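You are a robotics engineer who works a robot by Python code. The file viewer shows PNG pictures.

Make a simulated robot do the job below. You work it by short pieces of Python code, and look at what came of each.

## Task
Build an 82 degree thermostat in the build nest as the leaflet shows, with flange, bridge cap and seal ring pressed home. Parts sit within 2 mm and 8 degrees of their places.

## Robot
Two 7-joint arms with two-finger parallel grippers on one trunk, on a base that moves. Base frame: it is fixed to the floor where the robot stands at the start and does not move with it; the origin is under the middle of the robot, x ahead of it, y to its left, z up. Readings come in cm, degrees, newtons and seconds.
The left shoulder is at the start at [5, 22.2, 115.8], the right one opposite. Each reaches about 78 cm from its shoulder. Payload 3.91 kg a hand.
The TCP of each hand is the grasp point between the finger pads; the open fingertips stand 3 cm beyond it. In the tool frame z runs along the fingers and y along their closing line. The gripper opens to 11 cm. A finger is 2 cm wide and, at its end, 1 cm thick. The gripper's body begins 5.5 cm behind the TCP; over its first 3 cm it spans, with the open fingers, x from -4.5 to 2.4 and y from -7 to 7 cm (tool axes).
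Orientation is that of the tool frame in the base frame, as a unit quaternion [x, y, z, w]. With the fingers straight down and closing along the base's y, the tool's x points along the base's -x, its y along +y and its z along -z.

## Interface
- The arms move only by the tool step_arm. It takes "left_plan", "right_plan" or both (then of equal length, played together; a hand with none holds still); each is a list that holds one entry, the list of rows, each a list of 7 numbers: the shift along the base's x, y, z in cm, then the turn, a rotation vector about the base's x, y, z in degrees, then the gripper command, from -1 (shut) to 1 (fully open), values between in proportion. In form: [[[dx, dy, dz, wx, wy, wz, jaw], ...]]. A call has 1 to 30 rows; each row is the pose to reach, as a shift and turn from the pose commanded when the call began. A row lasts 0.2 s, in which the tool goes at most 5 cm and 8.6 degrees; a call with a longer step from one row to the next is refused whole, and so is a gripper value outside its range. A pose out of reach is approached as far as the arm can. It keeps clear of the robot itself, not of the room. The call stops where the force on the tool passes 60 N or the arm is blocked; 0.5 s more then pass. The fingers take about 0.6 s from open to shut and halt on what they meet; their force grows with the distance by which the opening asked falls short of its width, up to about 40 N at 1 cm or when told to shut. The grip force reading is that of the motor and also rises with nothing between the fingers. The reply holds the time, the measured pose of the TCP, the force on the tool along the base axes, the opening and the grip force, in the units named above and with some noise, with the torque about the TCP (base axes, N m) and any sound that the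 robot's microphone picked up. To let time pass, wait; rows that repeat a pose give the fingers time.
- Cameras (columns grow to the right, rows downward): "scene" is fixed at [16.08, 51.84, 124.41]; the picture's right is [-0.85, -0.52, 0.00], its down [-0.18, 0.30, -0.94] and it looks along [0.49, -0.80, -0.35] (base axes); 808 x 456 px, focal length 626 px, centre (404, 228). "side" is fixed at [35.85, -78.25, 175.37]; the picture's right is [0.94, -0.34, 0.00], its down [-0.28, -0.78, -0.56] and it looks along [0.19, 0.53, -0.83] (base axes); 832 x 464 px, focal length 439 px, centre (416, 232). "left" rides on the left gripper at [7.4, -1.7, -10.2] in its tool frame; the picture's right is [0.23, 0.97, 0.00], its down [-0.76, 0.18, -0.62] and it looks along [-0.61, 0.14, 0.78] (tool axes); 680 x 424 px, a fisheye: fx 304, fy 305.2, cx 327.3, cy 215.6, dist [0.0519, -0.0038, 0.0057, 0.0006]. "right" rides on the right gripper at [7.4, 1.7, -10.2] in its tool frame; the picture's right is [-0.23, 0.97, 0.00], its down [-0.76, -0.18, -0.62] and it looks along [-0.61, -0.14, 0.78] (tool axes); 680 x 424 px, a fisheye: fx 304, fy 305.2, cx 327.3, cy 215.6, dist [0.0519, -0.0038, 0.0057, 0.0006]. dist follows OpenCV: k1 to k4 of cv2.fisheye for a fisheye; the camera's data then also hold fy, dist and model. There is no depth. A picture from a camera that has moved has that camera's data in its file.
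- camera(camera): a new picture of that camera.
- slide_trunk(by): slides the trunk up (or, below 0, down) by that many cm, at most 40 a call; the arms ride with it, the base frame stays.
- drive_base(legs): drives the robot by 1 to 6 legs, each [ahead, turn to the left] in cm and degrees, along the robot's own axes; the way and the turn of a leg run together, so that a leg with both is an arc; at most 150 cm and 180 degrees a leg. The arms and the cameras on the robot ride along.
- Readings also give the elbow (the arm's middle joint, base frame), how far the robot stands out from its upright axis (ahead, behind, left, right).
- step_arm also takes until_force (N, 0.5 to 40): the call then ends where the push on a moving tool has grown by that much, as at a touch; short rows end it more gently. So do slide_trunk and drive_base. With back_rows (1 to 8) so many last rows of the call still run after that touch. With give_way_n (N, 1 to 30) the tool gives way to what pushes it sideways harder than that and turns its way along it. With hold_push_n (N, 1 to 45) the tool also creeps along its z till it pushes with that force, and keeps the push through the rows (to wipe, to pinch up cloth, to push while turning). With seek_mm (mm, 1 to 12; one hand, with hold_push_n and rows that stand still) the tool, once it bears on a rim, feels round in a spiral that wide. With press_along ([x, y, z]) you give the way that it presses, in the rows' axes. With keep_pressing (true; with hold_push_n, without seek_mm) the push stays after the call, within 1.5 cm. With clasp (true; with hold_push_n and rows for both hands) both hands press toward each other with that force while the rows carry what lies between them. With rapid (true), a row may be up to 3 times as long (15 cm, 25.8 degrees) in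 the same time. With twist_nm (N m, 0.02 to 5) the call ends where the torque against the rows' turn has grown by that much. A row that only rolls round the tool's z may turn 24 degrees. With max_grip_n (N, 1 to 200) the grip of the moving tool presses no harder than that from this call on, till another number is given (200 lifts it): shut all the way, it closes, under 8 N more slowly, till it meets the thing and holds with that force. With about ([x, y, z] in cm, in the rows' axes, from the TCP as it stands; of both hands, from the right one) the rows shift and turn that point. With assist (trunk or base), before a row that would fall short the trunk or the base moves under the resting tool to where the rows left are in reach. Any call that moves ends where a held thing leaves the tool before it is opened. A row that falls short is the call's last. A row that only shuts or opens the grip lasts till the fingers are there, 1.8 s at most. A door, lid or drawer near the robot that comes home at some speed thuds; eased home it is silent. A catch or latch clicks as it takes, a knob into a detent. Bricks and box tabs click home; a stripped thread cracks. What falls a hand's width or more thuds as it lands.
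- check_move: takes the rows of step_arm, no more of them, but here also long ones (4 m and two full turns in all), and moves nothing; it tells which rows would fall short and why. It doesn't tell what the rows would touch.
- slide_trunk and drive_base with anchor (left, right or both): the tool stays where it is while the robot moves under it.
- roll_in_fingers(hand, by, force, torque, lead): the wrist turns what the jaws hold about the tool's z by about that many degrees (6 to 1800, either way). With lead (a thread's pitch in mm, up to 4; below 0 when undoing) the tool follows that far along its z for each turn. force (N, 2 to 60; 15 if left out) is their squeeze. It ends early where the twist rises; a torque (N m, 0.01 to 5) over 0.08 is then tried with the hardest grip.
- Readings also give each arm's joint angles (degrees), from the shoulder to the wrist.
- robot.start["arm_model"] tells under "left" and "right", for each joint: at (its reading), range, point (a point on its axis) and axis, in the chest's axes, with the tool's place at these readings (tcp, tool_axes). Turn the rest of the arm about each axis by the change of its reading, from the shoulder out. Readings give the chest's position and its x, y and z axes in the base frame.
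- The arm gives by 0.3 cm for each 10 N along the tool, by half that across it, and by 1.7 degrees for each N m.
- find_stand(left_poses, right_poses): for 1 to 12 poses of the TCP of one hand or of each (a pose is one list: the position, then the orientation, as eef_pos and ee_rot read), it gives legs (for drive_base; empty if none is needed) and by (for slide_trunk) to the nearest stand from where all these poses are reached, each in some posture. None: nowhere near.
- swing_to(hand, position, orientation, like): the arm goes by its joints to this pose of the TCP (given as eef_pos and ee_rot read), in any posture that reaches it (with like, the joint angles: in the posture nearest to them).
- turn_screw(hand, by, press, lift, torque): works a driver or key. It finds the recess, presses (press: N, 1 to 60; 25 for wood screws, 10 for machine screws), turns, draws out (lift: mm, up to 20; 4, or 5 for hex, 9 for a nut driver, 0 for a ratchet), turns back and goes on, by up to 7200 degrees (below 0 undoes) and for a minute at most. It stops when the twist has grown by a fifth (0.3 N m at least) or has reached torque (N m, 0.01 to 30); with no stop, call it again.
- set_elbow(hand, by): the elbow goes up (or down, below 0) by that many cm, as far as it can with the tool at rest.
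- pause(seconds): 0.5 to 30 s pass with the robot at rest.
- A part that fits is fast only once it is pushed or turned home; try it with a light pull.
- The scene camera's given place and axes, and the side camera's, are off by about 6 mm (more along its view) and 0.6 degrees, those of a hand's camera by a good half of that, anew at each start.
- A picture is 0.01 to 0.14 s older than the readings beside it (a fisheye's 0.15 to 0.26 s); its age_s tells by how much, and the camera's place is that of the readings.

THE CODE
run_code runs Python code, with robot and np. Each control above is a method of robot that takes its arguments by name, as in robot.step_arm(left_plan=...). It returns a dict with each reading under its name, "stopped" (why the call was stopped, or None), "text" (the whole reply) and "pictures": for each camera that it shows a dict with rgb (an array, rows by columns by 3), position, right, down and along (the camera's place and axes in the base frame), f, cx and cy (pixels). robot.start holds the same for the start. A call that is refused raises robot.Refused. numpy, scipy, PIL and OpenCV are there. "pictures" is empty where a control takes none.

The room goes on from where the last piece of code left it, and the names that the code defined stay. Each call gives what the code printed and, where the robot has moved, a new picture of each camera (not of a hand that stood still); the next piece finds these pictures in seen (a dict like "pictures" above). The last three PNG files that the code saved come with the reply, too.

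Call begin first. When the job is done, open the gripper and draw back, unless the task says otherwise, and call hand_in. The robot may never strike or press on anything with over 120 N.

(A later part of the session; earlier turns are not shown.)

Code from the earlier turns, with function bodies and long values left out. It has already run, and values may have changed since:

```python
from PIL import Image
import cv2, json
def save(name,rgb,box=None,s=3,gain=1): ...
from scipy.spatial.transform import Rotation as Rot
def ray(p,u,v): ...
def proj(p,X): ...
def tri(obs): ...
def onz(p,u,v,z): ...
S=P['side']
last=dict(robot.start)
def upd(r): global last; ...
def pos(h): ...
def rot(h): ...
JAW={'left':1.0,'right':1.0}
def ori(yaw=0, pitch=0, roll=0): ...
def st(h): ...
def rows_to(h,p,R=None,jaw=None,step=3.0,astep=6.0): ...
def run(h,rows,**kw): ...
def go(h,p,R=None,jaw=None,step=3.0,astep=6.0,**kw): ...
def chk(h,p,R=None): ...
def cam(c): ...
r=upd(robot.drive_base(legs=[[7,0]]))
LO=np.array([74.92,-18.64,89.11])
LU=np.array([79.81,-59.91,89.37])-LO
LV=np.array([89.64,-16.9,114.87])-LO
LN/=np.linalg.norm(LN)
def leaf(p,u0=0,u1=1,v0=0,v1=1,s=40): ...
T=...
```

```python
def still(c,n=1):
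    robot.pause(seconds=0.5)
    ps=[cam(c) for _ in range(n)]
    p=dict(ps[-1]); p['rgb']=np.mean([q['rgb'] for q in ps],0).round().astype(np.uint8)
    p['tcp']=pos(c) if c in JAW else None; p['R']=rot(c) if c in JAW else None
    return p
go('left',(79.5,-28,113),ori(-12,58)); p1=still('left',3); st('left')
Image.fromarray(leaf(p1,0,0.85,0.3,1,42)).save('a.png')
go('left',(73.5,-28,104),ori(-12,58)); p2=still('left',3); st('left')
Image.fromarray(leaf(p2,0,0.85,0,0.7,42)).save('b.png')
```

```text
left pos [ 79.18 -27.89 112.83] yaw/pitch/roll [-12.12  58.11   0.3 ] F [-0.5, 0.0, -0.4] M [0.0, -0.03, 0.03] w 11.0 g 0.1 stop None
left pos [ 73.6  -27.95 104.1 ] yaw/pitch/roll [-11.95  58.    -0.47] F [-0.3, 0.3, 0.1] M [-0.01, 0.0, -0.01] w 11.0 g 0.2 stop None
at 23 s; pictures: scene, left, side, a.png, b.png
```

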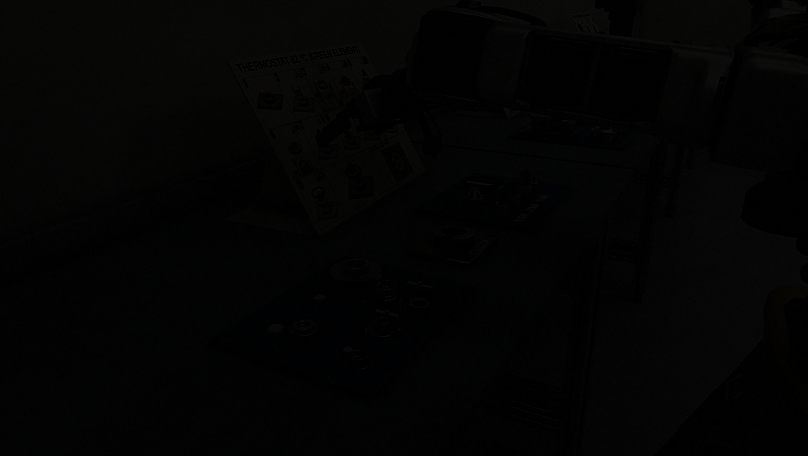

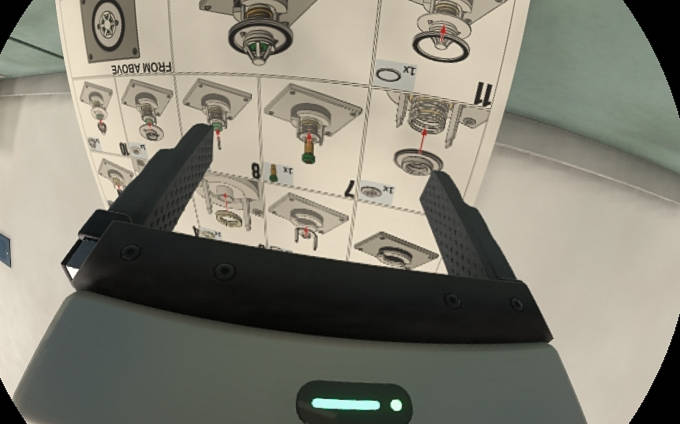

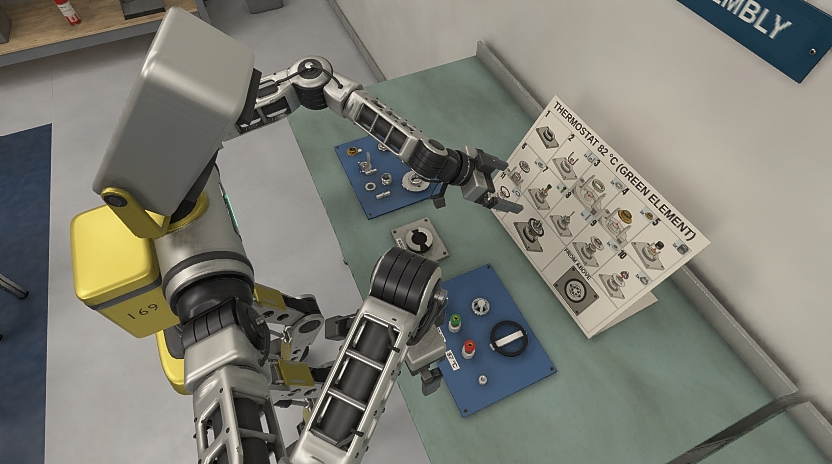

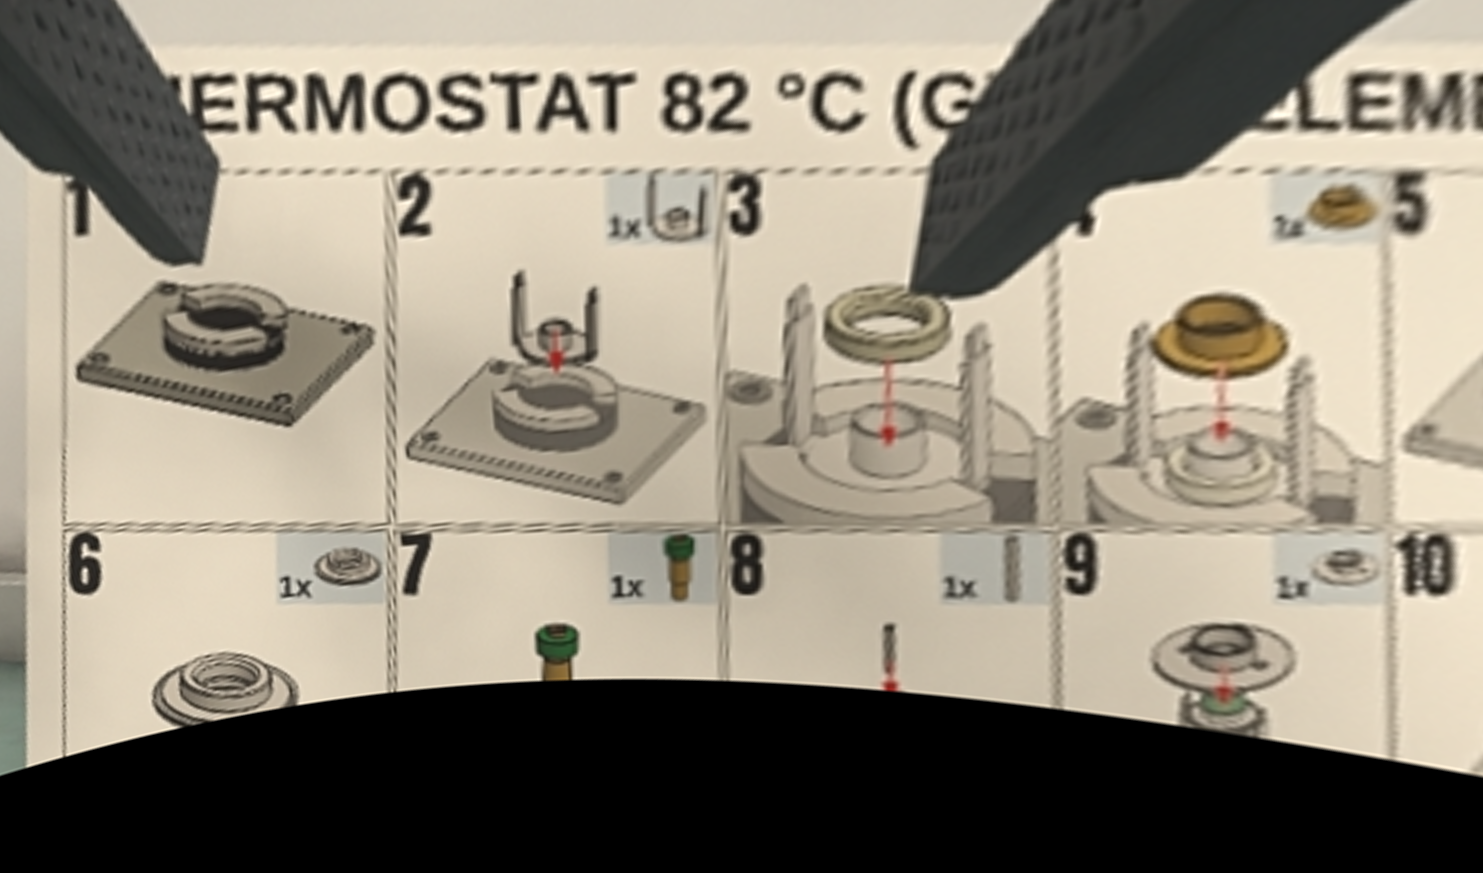

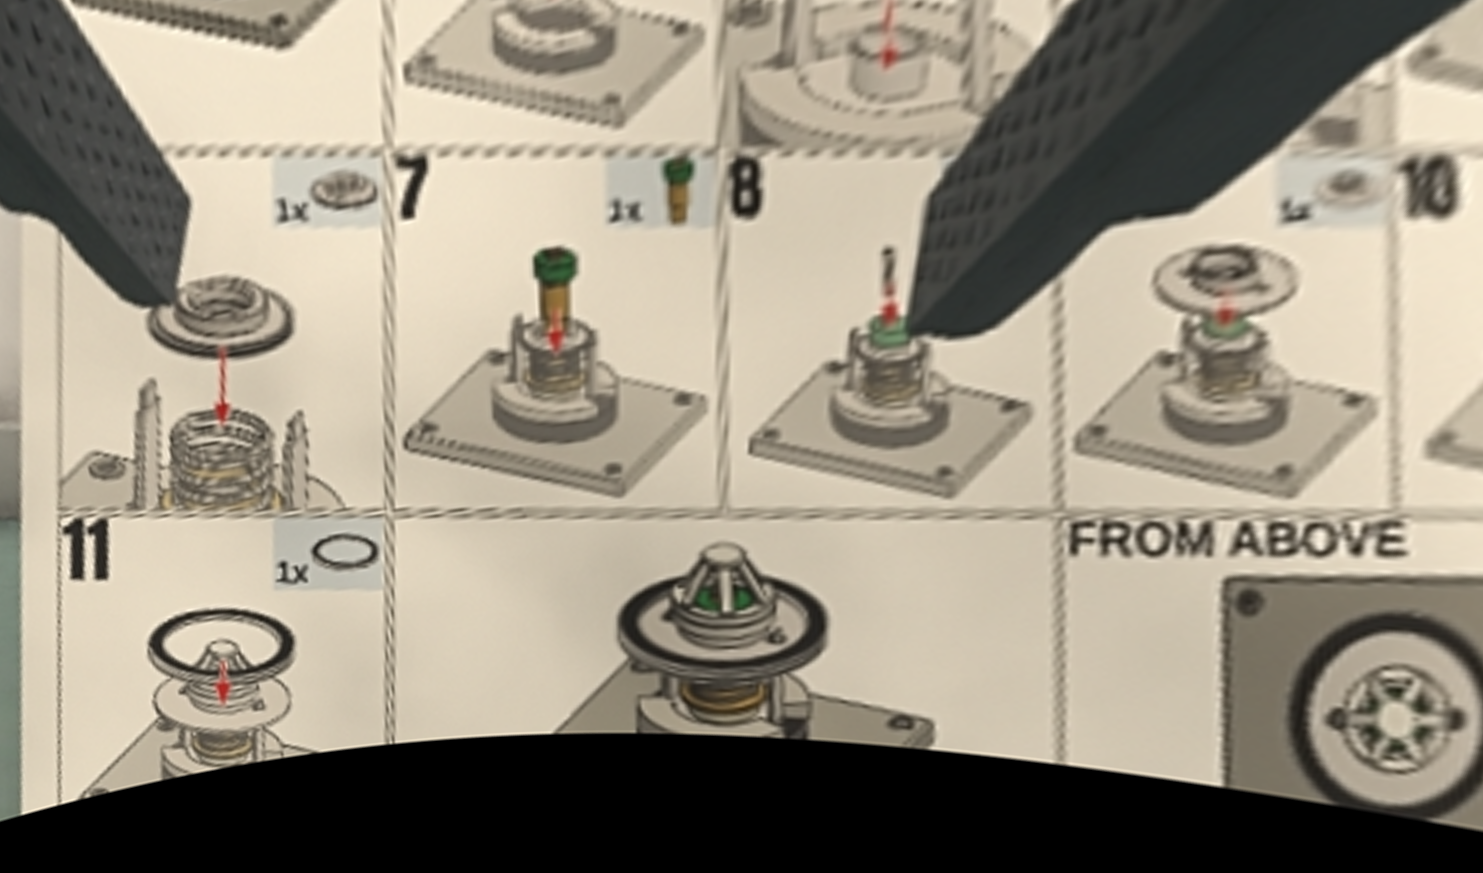

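```python
go('left',(60,-12,110),ori(0,20))
go('left',(55,-3,102),ori(3,0))
go('right',(82.5,-52,112),ori(7,50)); p3=still('right',3); st('right')
Image.fromarray(leaf(p3,0.5,1.02,0.3,1,55)).save('a.png')
go('right',(76.5,-52,102.5),ori(7,46)); p4=still('right',3); st('right')
Image.fromarray(leaf(p4,0.5,1.02,0,0.7,55)).save('b.png')
go('right',(58,-48,106),ori(3,0))
```

```text
right pos [ 82.62 -51.75 111.92] yaw/pitch/roll [ 6.76 49.9   0.14] F [-1.1, -0.3, -0.7] M [0.01, -0.01, 0.0] w 10.98 g 0.0 stop None
right pos [ 76.47 -52.06 102.38] yaw/pitch/roll [ 7.26 45.99 -0.09] F [-0.1, -0.3, 0.0] M [0.0, -0.04, 0.0] w 10.98 g 0.2 stop None
at 34 s; pictures: scene, right, left, side, a.png, b.png
```

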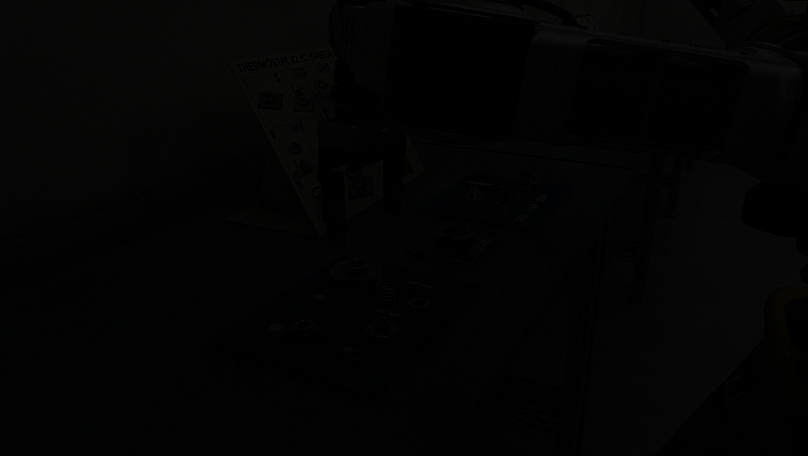

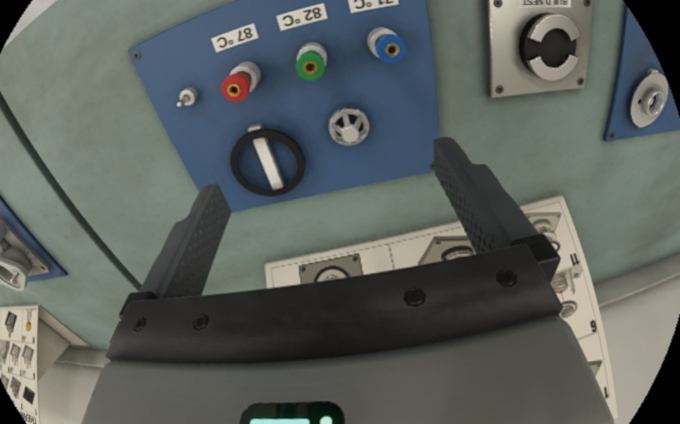

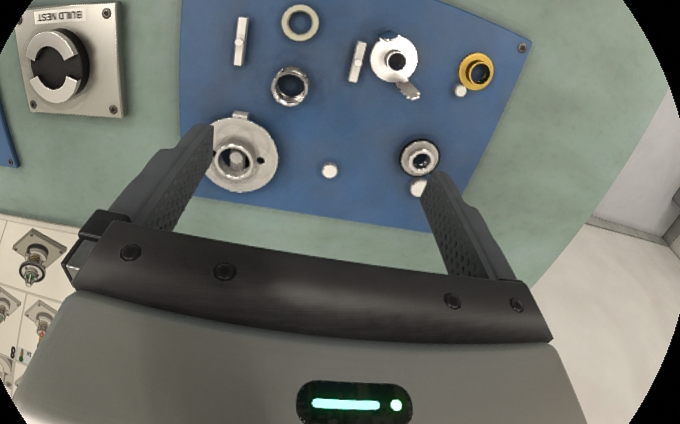

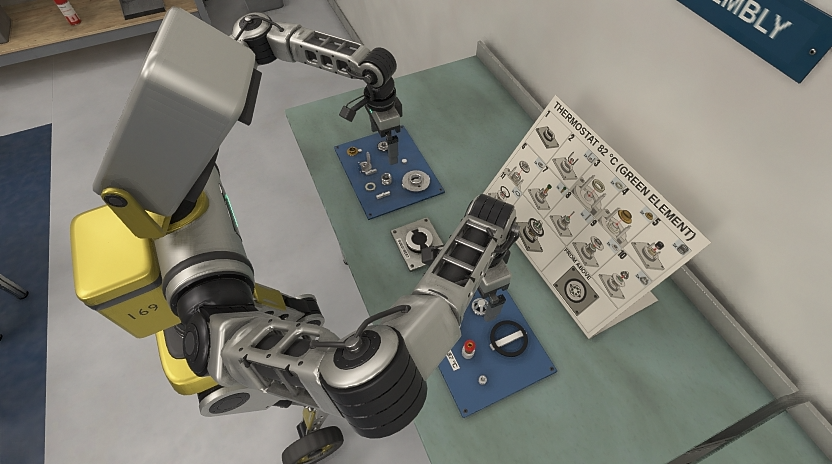

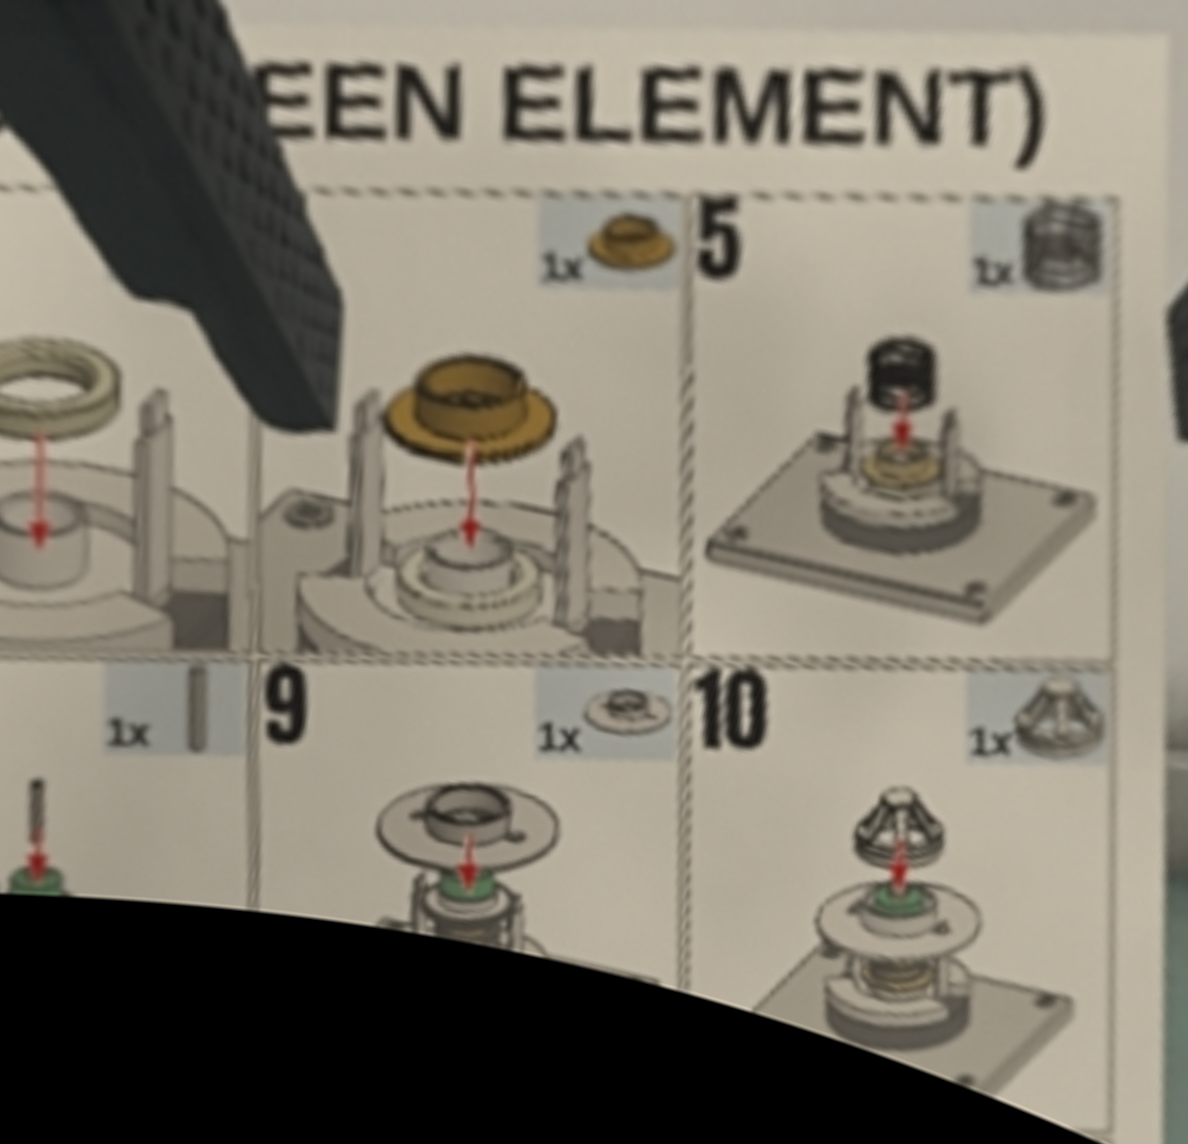

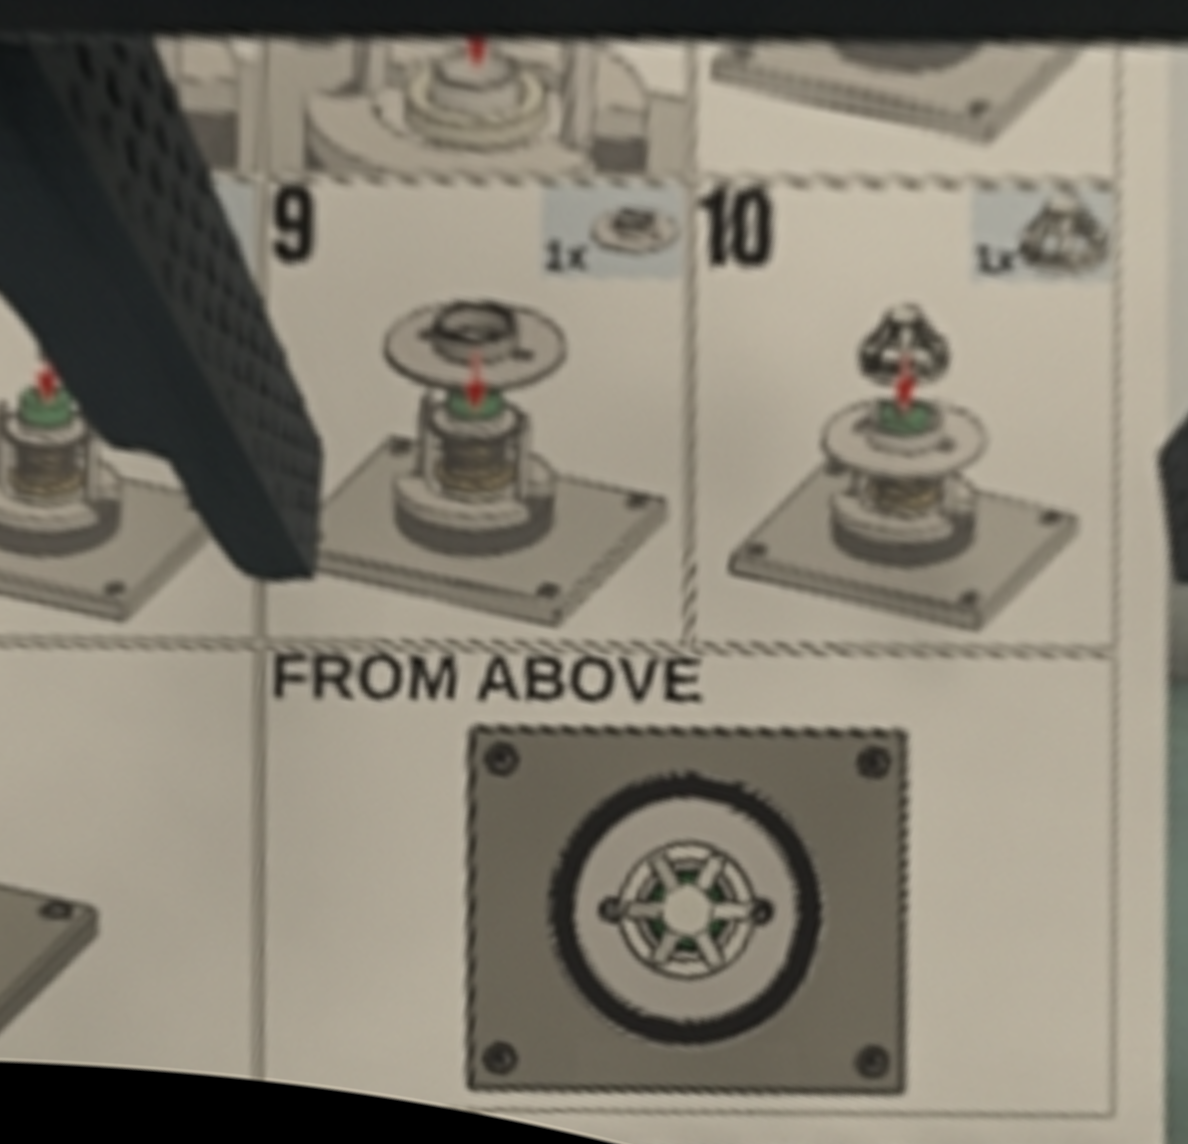

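```python
go('right',(52,-56,110),ori(3,0))
NEST=np.array([55.3,-26.7,90.7])
VL=[]
def view(h,tgt,yaw,pitch,d,off=(0,0),roll=0,n=1):
    R=ori(yaw,pitch,roll)
    p=np.array(tgt,float)-R.apply([off[0],off[1],d])
    r=go(h,p,R)
    q=still(h,n); return q
go('left',(55,-20,104),ori(0,0))
for yaw,pitch,d,off in [(0,0,8,(0,0)),(-30,0,8,(0,0)),(-60,0,8,(0,0)),(-90,0,8,(0,0)),(-60,20,10,(0,0)),(-20,25,12,(0,0)),(0,0,16,(0,0)),(25,0,9,(0,0)),(0,-15,11,(0,0)),(0,0,12,(2,4)),(0,0,12,(2,-4))]:
    VL.append(view('left',NEST,yaw,pitch,d,off)); st('left')
def ortho(p,c,z,half=7,s=40):
    # top view: picture up = +x, picture right = -y
    a=np.arange(-half*s,half*s)/s
    yy,xx=np.meshgrid(c[1]-a,c[0]-a)
    X=np.stack([xx,yy,np.full_like(xx,z)],-1)
    q=proj(p,X).astype(np.float32)
    return cv2.remap(p['rgb'],q[...,0],q[...,1],cv2.INTER_CUBIC)
def sheet(ims,n,name):
    ims=list(ims)
    while len(ims)%n: ims.append(np.zeros_like(ims[0]))
    Image.fromarray(np.vstack([np.hstack(ims[i:i+n]) for i in range(0,len(ims),n)])).save(name)
sheet([ortho(p,NEST,89.4,8,24) for p in VL],4,'a.png')
```

```text
left pos [ 55.22 -26.77  98.79] yaw/pitch/roll [ 0.   -0.    0.11] F [0.3, -0.2, 0.3] M [-0.01, -0.05, 0.0] w 11.0 g 0.0 stop None
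left pos [ 55.41 -26.65  98.72] yaw/pitch/roll [-30.6   0.2  -0.3] F [-0.2, 0.1, 0.5] M [-0.01, -0.02, 0.04] w 11.0 g 0.0 stop None
left pos [ 55.3  -26.8   98.71] yaw/pitch/roll [-59.75  -0.04  -0.16] F [0.2, -0.5, 0.9] M [0.02, -0.01, 0.01] w 11.0 g 0.0 stop None
left pos [ 55.23 -26.6   98.76] yaw/pitch/roll [-59.75  -0.14  -0.21] F [-0.4, -0.4, 0.6] M [0.03, -0.03, 0.01] w 11.0 g 0.1 stop None
left pos [ 53.61 -23.75 100.06] yaw/pitch/roll [-59.71  20.12   0.13] F [0.0, 0.6, -0.6] M [0.0, 0.02, -0.02] w 11.0 g 0.0 stop None
left pos [ 50.68 -25.15 101.56] yaw/pitch/roll [-19.88  24.78  -0.23] F [0.1, 0.2, -0.2] M [0.02, 0.0, 0.02] w 11.0 g 0.1 stop None
left pos [ 55.16 -26.67 106.66] yaw/pitch/roll [-0.69  0.11  0.  ] F [0.3, -0.3, -0.5] M [0.02, 0.01, -0.02] w 11.0 g 0.0 stop None
left pos [ 55.24 -26.6   99.69] yaw/pitch/roll [25.29 -0.11  0.03] F [0.7, -0.7, -0.5] M [0.0, -0.01, 0.01] w 11.0 g 0.0 stop None
left pos [ 58.26 -26.75 101.4 ] yaw/pitch/roll [ -0.13 -15.17  -0.13] F [-0.6, -0.3, 0.3] M [0.01, -0.02, 0.0] w 11.0 g 0.0 stop None
left pos [ 57.32 -30.81 102.71] yaw/pitch/roll [ 0.11  0.23 -0.  ] F [0.1, 0.7, -0.3] M [-0.03, -0.06, 0.0] w 11.0 g 0.0 stop None
left pos [ 57.37 -22.57 102.72] yaw/pitch/roll [0.11 0.11 0.23] F [0.7, -0.3, -0.2] M [0.06, 0.03, 0.0] w 11.0 g 0.0 stop None
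at 58 s; pictures: scene, right, left, side, a.png
```

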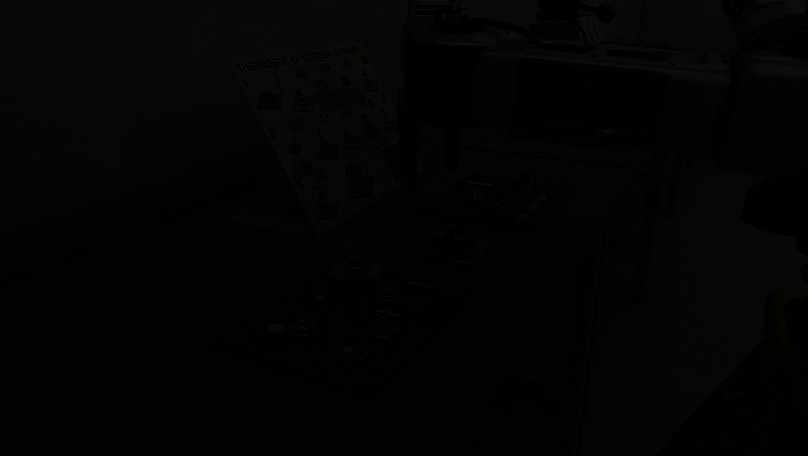

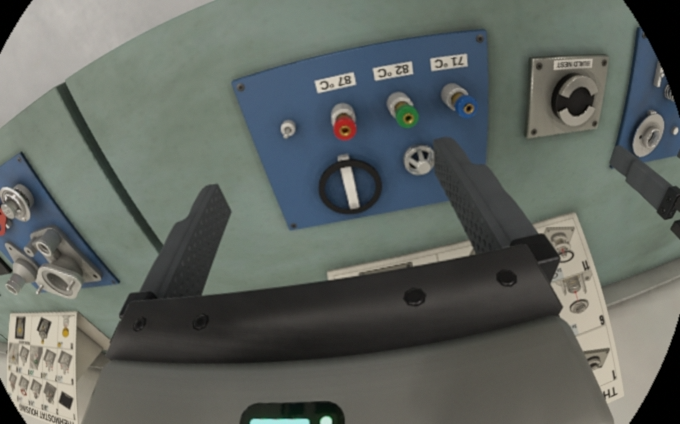

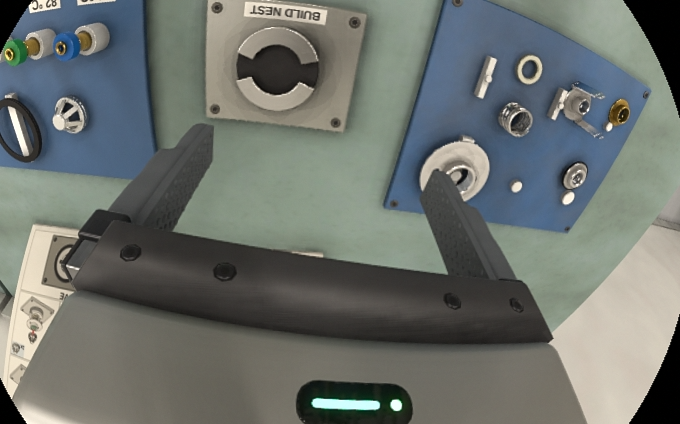

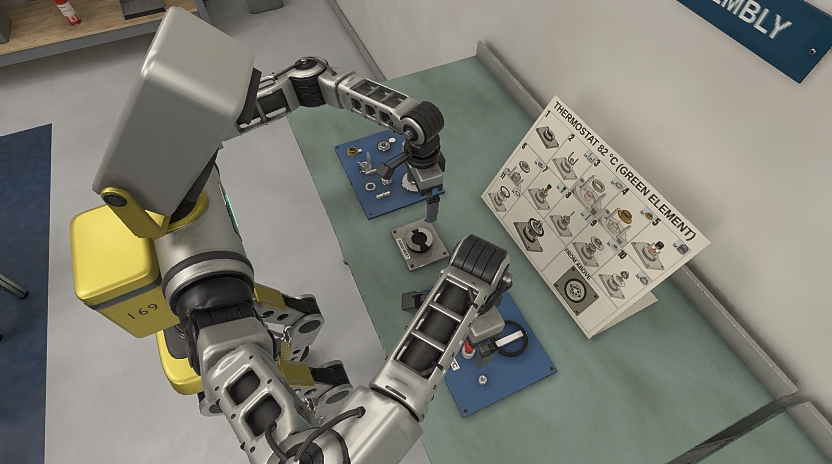

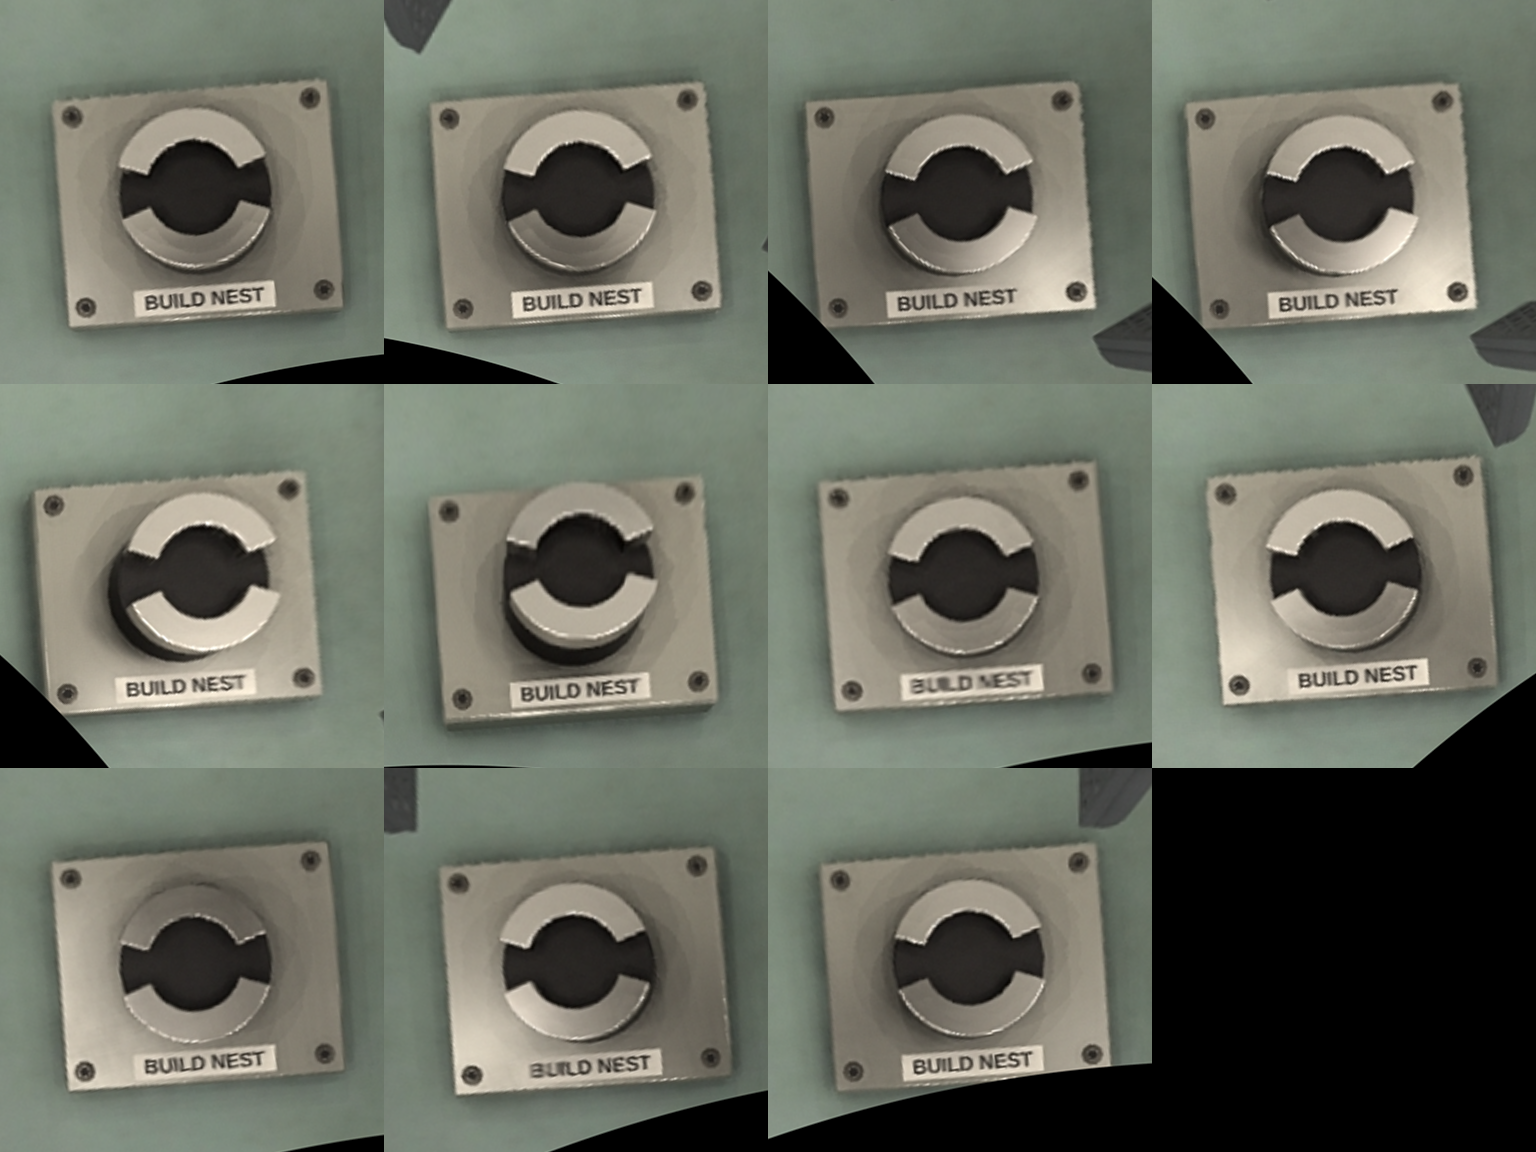

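```python
def run(h,rows,**kw):
    rows=[[float(x) for x in r] for r in rows]
    r=upd(robot.step_arm(**{h+'_plan':[rows]},**kw)); JAW[h]=rows[-1][6]
    if r['stopped']: print('STOPPED',r['stopped'])
    std=('clock','left_','right_','trunk travel','robot x','stands out','chest ','left joints','right joints')
    for l in r['text'].split('\n'):
        if l and not l.startswith(std): print('  >',l)
    return r
go('left',(55,0,106),ori(0,0))
VR=[]
go('right',(55,-36,104),ori(0,0))
for yaw,pitch,d,off in [(0,0,8,(0,0)),(30,0,8,(0,0)),(60,0,8,(0,0)),(60,20,10,(0,0)),(20,25,12,(0,0)),(0,0,16,(0,0)),(-25,0,9,(0,0)),(0,-15,11,(0,0)),(0,0,12,(2,4)),(0,0,12,(2,-4))]:
    VR.append(view('right',NEST,yaw,pitch,d,off)); st('right')
sheet([ortho(p,NEST,89.4,8,24) for p in VR],4,'a.png')
```

```text
> right hand out of reach, approached as far as the arm can: row 2 (row 2: joint 1, 2 at its end (1 is at the shoulder); short by 2.8 cm and 0.0 degrees)
right pos [ 55.05 -33.88 102.76] yaw/pitch/roll [-0.23  0.11  0.  ] F [-0.2, -0.3, -0.1] M [-0.02, -0.02, 0.0] w 10.98 g 0.0 stop None
  > right hand out of reach, approached as far as the arm can: row 1 (row 1: joint 1, 2 at its end (1 is at the shoulder); short by 1.4 cm and 4.0 degrees)
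right pos [ 55.   -33.76 102.64] yaw/pitch/roll [0.34 0.11 0.11] F [0.0, 0.2, 0.3] M [-0.01, 0.01, -0.02] w 10.98 g 0.1 stop None
  > right hand out of reach, approached as far as the arm can: row 1 (row 1: joint 1, 2 at its end (1 is at the shoulder); short by 0.7 cm and 4.0 degrees)
right pos [ 54.99 -33.64 102.57] yaw/pitch/roll [1.83 0.46 0.22] F [-0.4, 0.5, -0.2] M [-0.02, -0.02, 0.01] w 10.98 g 0.0 stop None
right pos [ 53.34 -29.7  100.14] yaw/pitch/roll [60.74 19.71 -0.07] F [-0.3, 1.1, 0.4] M [0.0, 0.01, -0.01] w 10.98 g 0.1 stop None
  > right hand out of reach, approached as far as the arm can: row 7 (row 7: joint 1, 2 at its end (1 is at the shoulder); short by 0.5 cm and 6.0 degrees)
right pos [ 51.08 -28.77 101.44] yaw/pitch/roll [24.81 24.34 -0.04] F [0.6, 0.0, -0.7] M [0.01, -0.02, 0.01] w 10.98 g 0.1 stop None
  > right hand out of reach, approached as far as the arm can: row 1 (row 1: joint 1, 2 at its end (1 is at the shoulder); short by 0.9 cm and 4.0 degrees)
right pos [ 51.29 -28.7  101.67] yaw/pitch/roll [23.87 23.4   0.84] F [0.4, 0.4, 0.2] M [0.01, -0.03, 0.02] w 10.98 g 0.1 stop None
  > right hand out of reach, approached as far as the arm can: row 1 (row 1: joint 1, 2 at its end (1 is at the shoulder); short by 0.5 cm and 4.0 degrees)
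right pos [ 51.41 -28.82 101.65] yaw/pitch/roll [22.92 22.73  0.7 ] F [0.3, 0.1, -0.9] M [0.0, -0.02, -0.01] w 10.98 g 0.0 stop None
  > right hand out of reach, approached as far as the arm can: row 1 (row 1: joint 1, 2 at its end (1 is at the shoulder); short by 0.7 cm and 5.0 degrees)
right pos [ 51.57 -28.85 101.7 ] yaw/pitch/roll [22.35 22.32  1.13] F [-0.1, 0.5, -0.2] M [0.02, 0.01, 0.0] w 10.98 g 0.1 stop None
  > right hand out of reach, approached as far as the arm can: row 1 (row 1: joint 1, 2 at its end (1 is at the shoulder); short by 0.5 cm and 3.0 degrees)
right pos [ 51.99 -29.16 101.76] yaw/pitch/roll [19.94 20.19  1.73] F [0.3, 0.4, 0.3] M [0.03, 0.01, -0.05] w 10.98 g 0.0 stop None
  > right hand out of reach, approached as far as the arm can: row 1 (row 1: joint 1, 2 at its end (1 is at the shoulder); short by 1.7 cm and 5.0 degrees)
right pos [ 51.98 -29.15 101.77] yaw/pitch/roll [20.22 20.3   1.55] F [0.1, -0.2, 0.6] M [-0.02, -0.01, -0.05] w 10.98 g 0.1 stop None
at 75 s; pictures: scene, right, left, side, a.png
```

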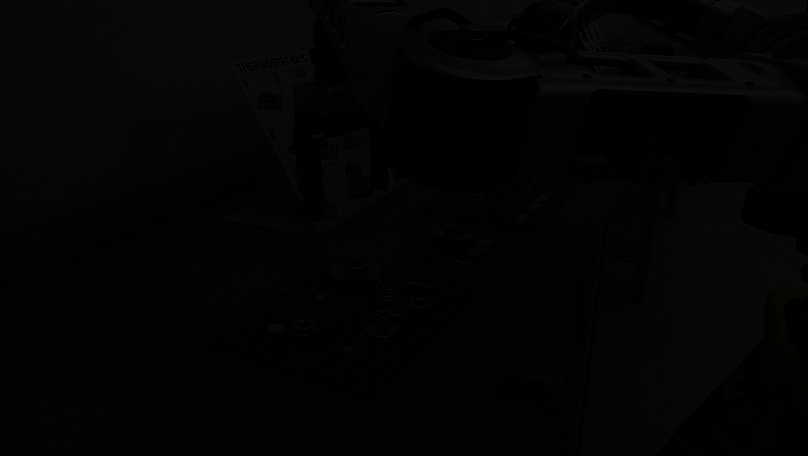

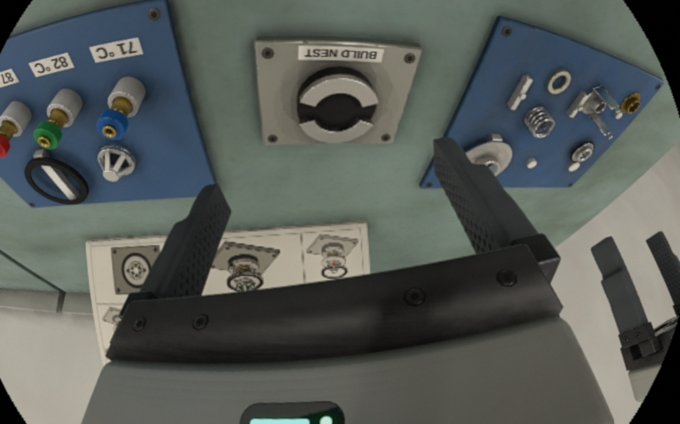

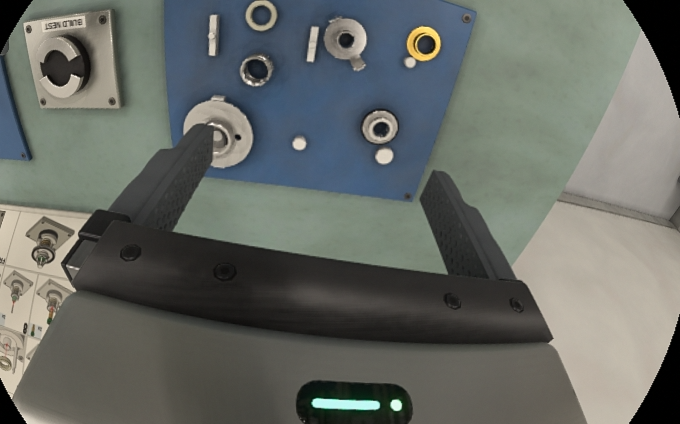

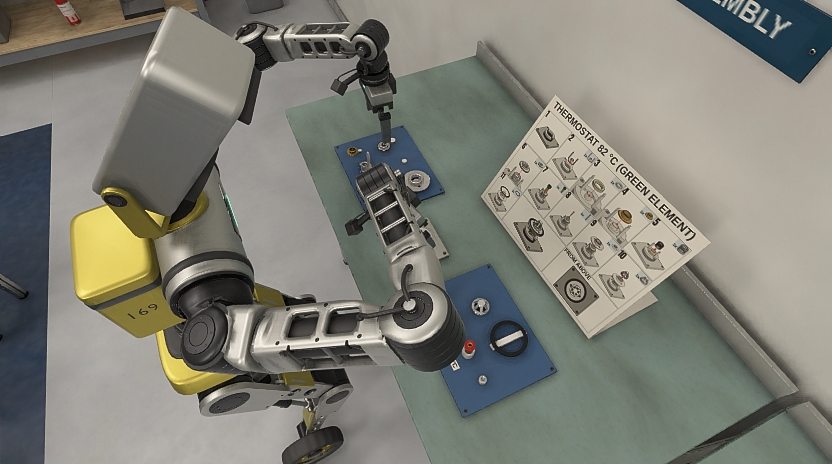

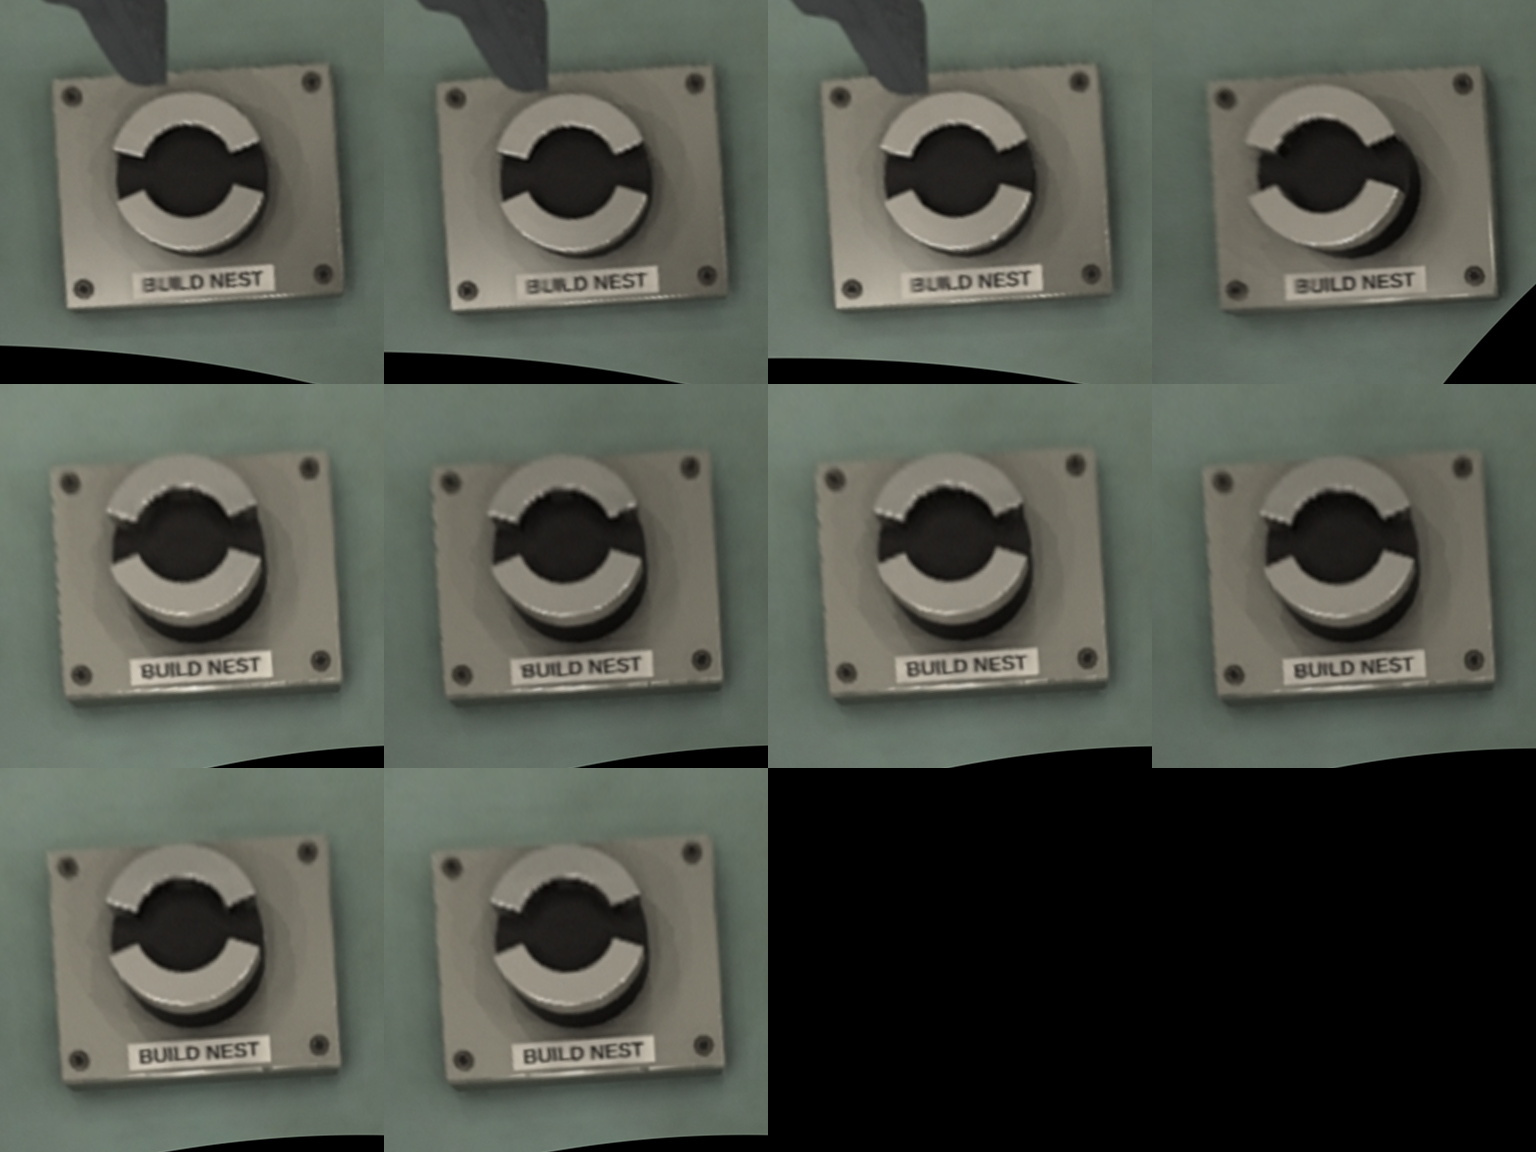

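```python
from scipy.optimize import least_squares
AM=robot.start['arm_model']
def fk(h,q,full=False):
    m=AM[h]; Rm=np.eye(3); t=np.zeros(3); pts=[]
    for i in range(7):
        p=np.array(m['point'][i]); a=np.array(m['axis'][i]); a=a/np.linalg.norm(a)
        pts.append(Rm@p+t)
        Ri=Rot.from_rotvec(a*np.radians(q[i]-m['at'][i])).as_matrix()
        t=t+Rm@(p-Ri@p); Rm=Rm@Ri
    A=np.array(last['chest axes']).T; c=np.array(last['chest position'])
    X=A@(Rm@np.array(m['tcp'])+t)+c; Q=A@Rm@np.array(m['tool_axes']).T
    if full: return X,Q,[A@p+c for p in pts]
    return X,Q
for h in JAW:
    X,Q=fk(h,last[h+'_joint angles']); print(last[h+'_joint angles'],X,pos(h),np.degrees((Rot.from_matrix(Q)*rot(h).inv()).magnitude()))
def ik(h,p,R,q0):
    lo,hi=np.array(AM[h]['range']).T
    def f(q):
        X,Q=fk(h,q)
        return np.r_[(X-p)*3,(Rot.from_matrix(Q)*R.inv()).as_rotvec(degrees=True),0.5*((q-(lo+hi)/2)/((hi-lo)/2))**4]
    s=least_squares(f,np.clip(q0,lo+1,hi-1),bounds=(lo,hi))
    return s.x,np.abs(s.fun[:6]).max(),np.minimum(s.x-lo,hi-s.x).min()
rng=np.random.default_rng(0)
for h in JAW:
    lo,hi=np.array(AM[h]['range']).T; out=[]
    for k in range(25):
        q,e,m=ik(h,np.array([55.3,-26.7,96]),ori(4,0),rng.uniform(lo,hi))
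        if e<0.2 and not any(np.abs(q-o).max()<8 for o in out):
            out.append(q); print(h,q.round(0),round(m),'elbow',fk(h,q,True)[2][3])
```

```text
[93.6, 43.6, -78.1, 92.6, -86.8, 104.2, -137.0] [ 54.83   0.14 105.78] [ 54.89   0.02 105.88] 0.14916378127021557
[-65.7, 146.8, 71.7, 120.1, 86.0, -68.3, 74.1] [ 51.93 -29.11 101.78] [ 51.98 -29.15 101.77] 0.09142624135307056
left [ 95.   2. -99.  77.  97. -83.  71.] 25 elbow [ 42.18  -1.19 118.24]
left [  97.    2. -100.   77.  -81.   82. -109.] 25 elbow [ 42.13  -1.3  118.86]
right [  97.   22. -101.   93.   96.  -82.   73.] 33 elbow [ 46.86 -54.03 118.91]
right [  98.   22. -102.   93.  -83.   81. -107.] 34 elbow [ 46.82 -53.94 119.47]
at 75 s; pictures: none, as the robot has not moved
```

```python
go('right',(50,-55,118),ori(5,0))
q,e,m=ik('right',np.array([50,-55,118.]),ori(5,0),np.array([100,50,-90,93,96,-90,73.])); print(q,e,m,last['right_joint angles'])
try:
    r=upd(robot.swing_to(hand='right',position=[50,-55,118],orientation=[float(x) for x in ori(5,0).as_quat()],like=[float(x) for x in q])); print(r['text'])
except robot.Refused as ex: print(ex)
```

```text
[ 141.45   65.28 -111.47  104.06  116.7  -109.91   41.24] 0.0031219820850285156 5.086104561469 [-35.0, 115.5, 63.9, 104.1, 118.1, -108.6, 41.0]
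clock: 84.4
left_eef_pos: [54.9, 0.02, 105.88]
left_ee_rot: [0.0, 1.0, 0.001, 0.0]
left_force: [0.3, -0.7, 0.2]
left_moment: [-0.02, 0.01, 0.02]
left_gripper_width: 11.0
left_grip_force: 0.1
left_joint angles: [94.7, 43.7, -79.7, 92.7, -86.0, 103.4, -137.1]
left_elbow: [33.03, 17.45, 118.02]
right_eef_pos: [50.08, -54.98, 118.14]
right_ee_rot: [-0.046, 0.999, -0.001, 0.0]
right_force: [0.3, -0.3, 0.3]
right_moment: [0.01, -0.03, 0.06]
right_gripper_width: 10.98
right_grip_force: 0.1
right_joint angles: [139.9, 65.4, -109.7, 104.2, 116.4, -110.4, 41.6]
right_elbow: [30.48, -73.02, 126.07]
trunk travel left (down, up): [-40.0, 8.2]
robot x, y, heading: [10.58, -26.57, 6.7]
stands out: [52.2, 29.3, 48.1, 55.2]
chest position: [10.24, -26.65, 115.76]
chest axes: [[0.9931, 0.1172, -0.0001], [-0.1172, 0.9931, 0.0], [0.0001, 0.0, 1.0]]
at 84 s; pictures: scene, right, side
```

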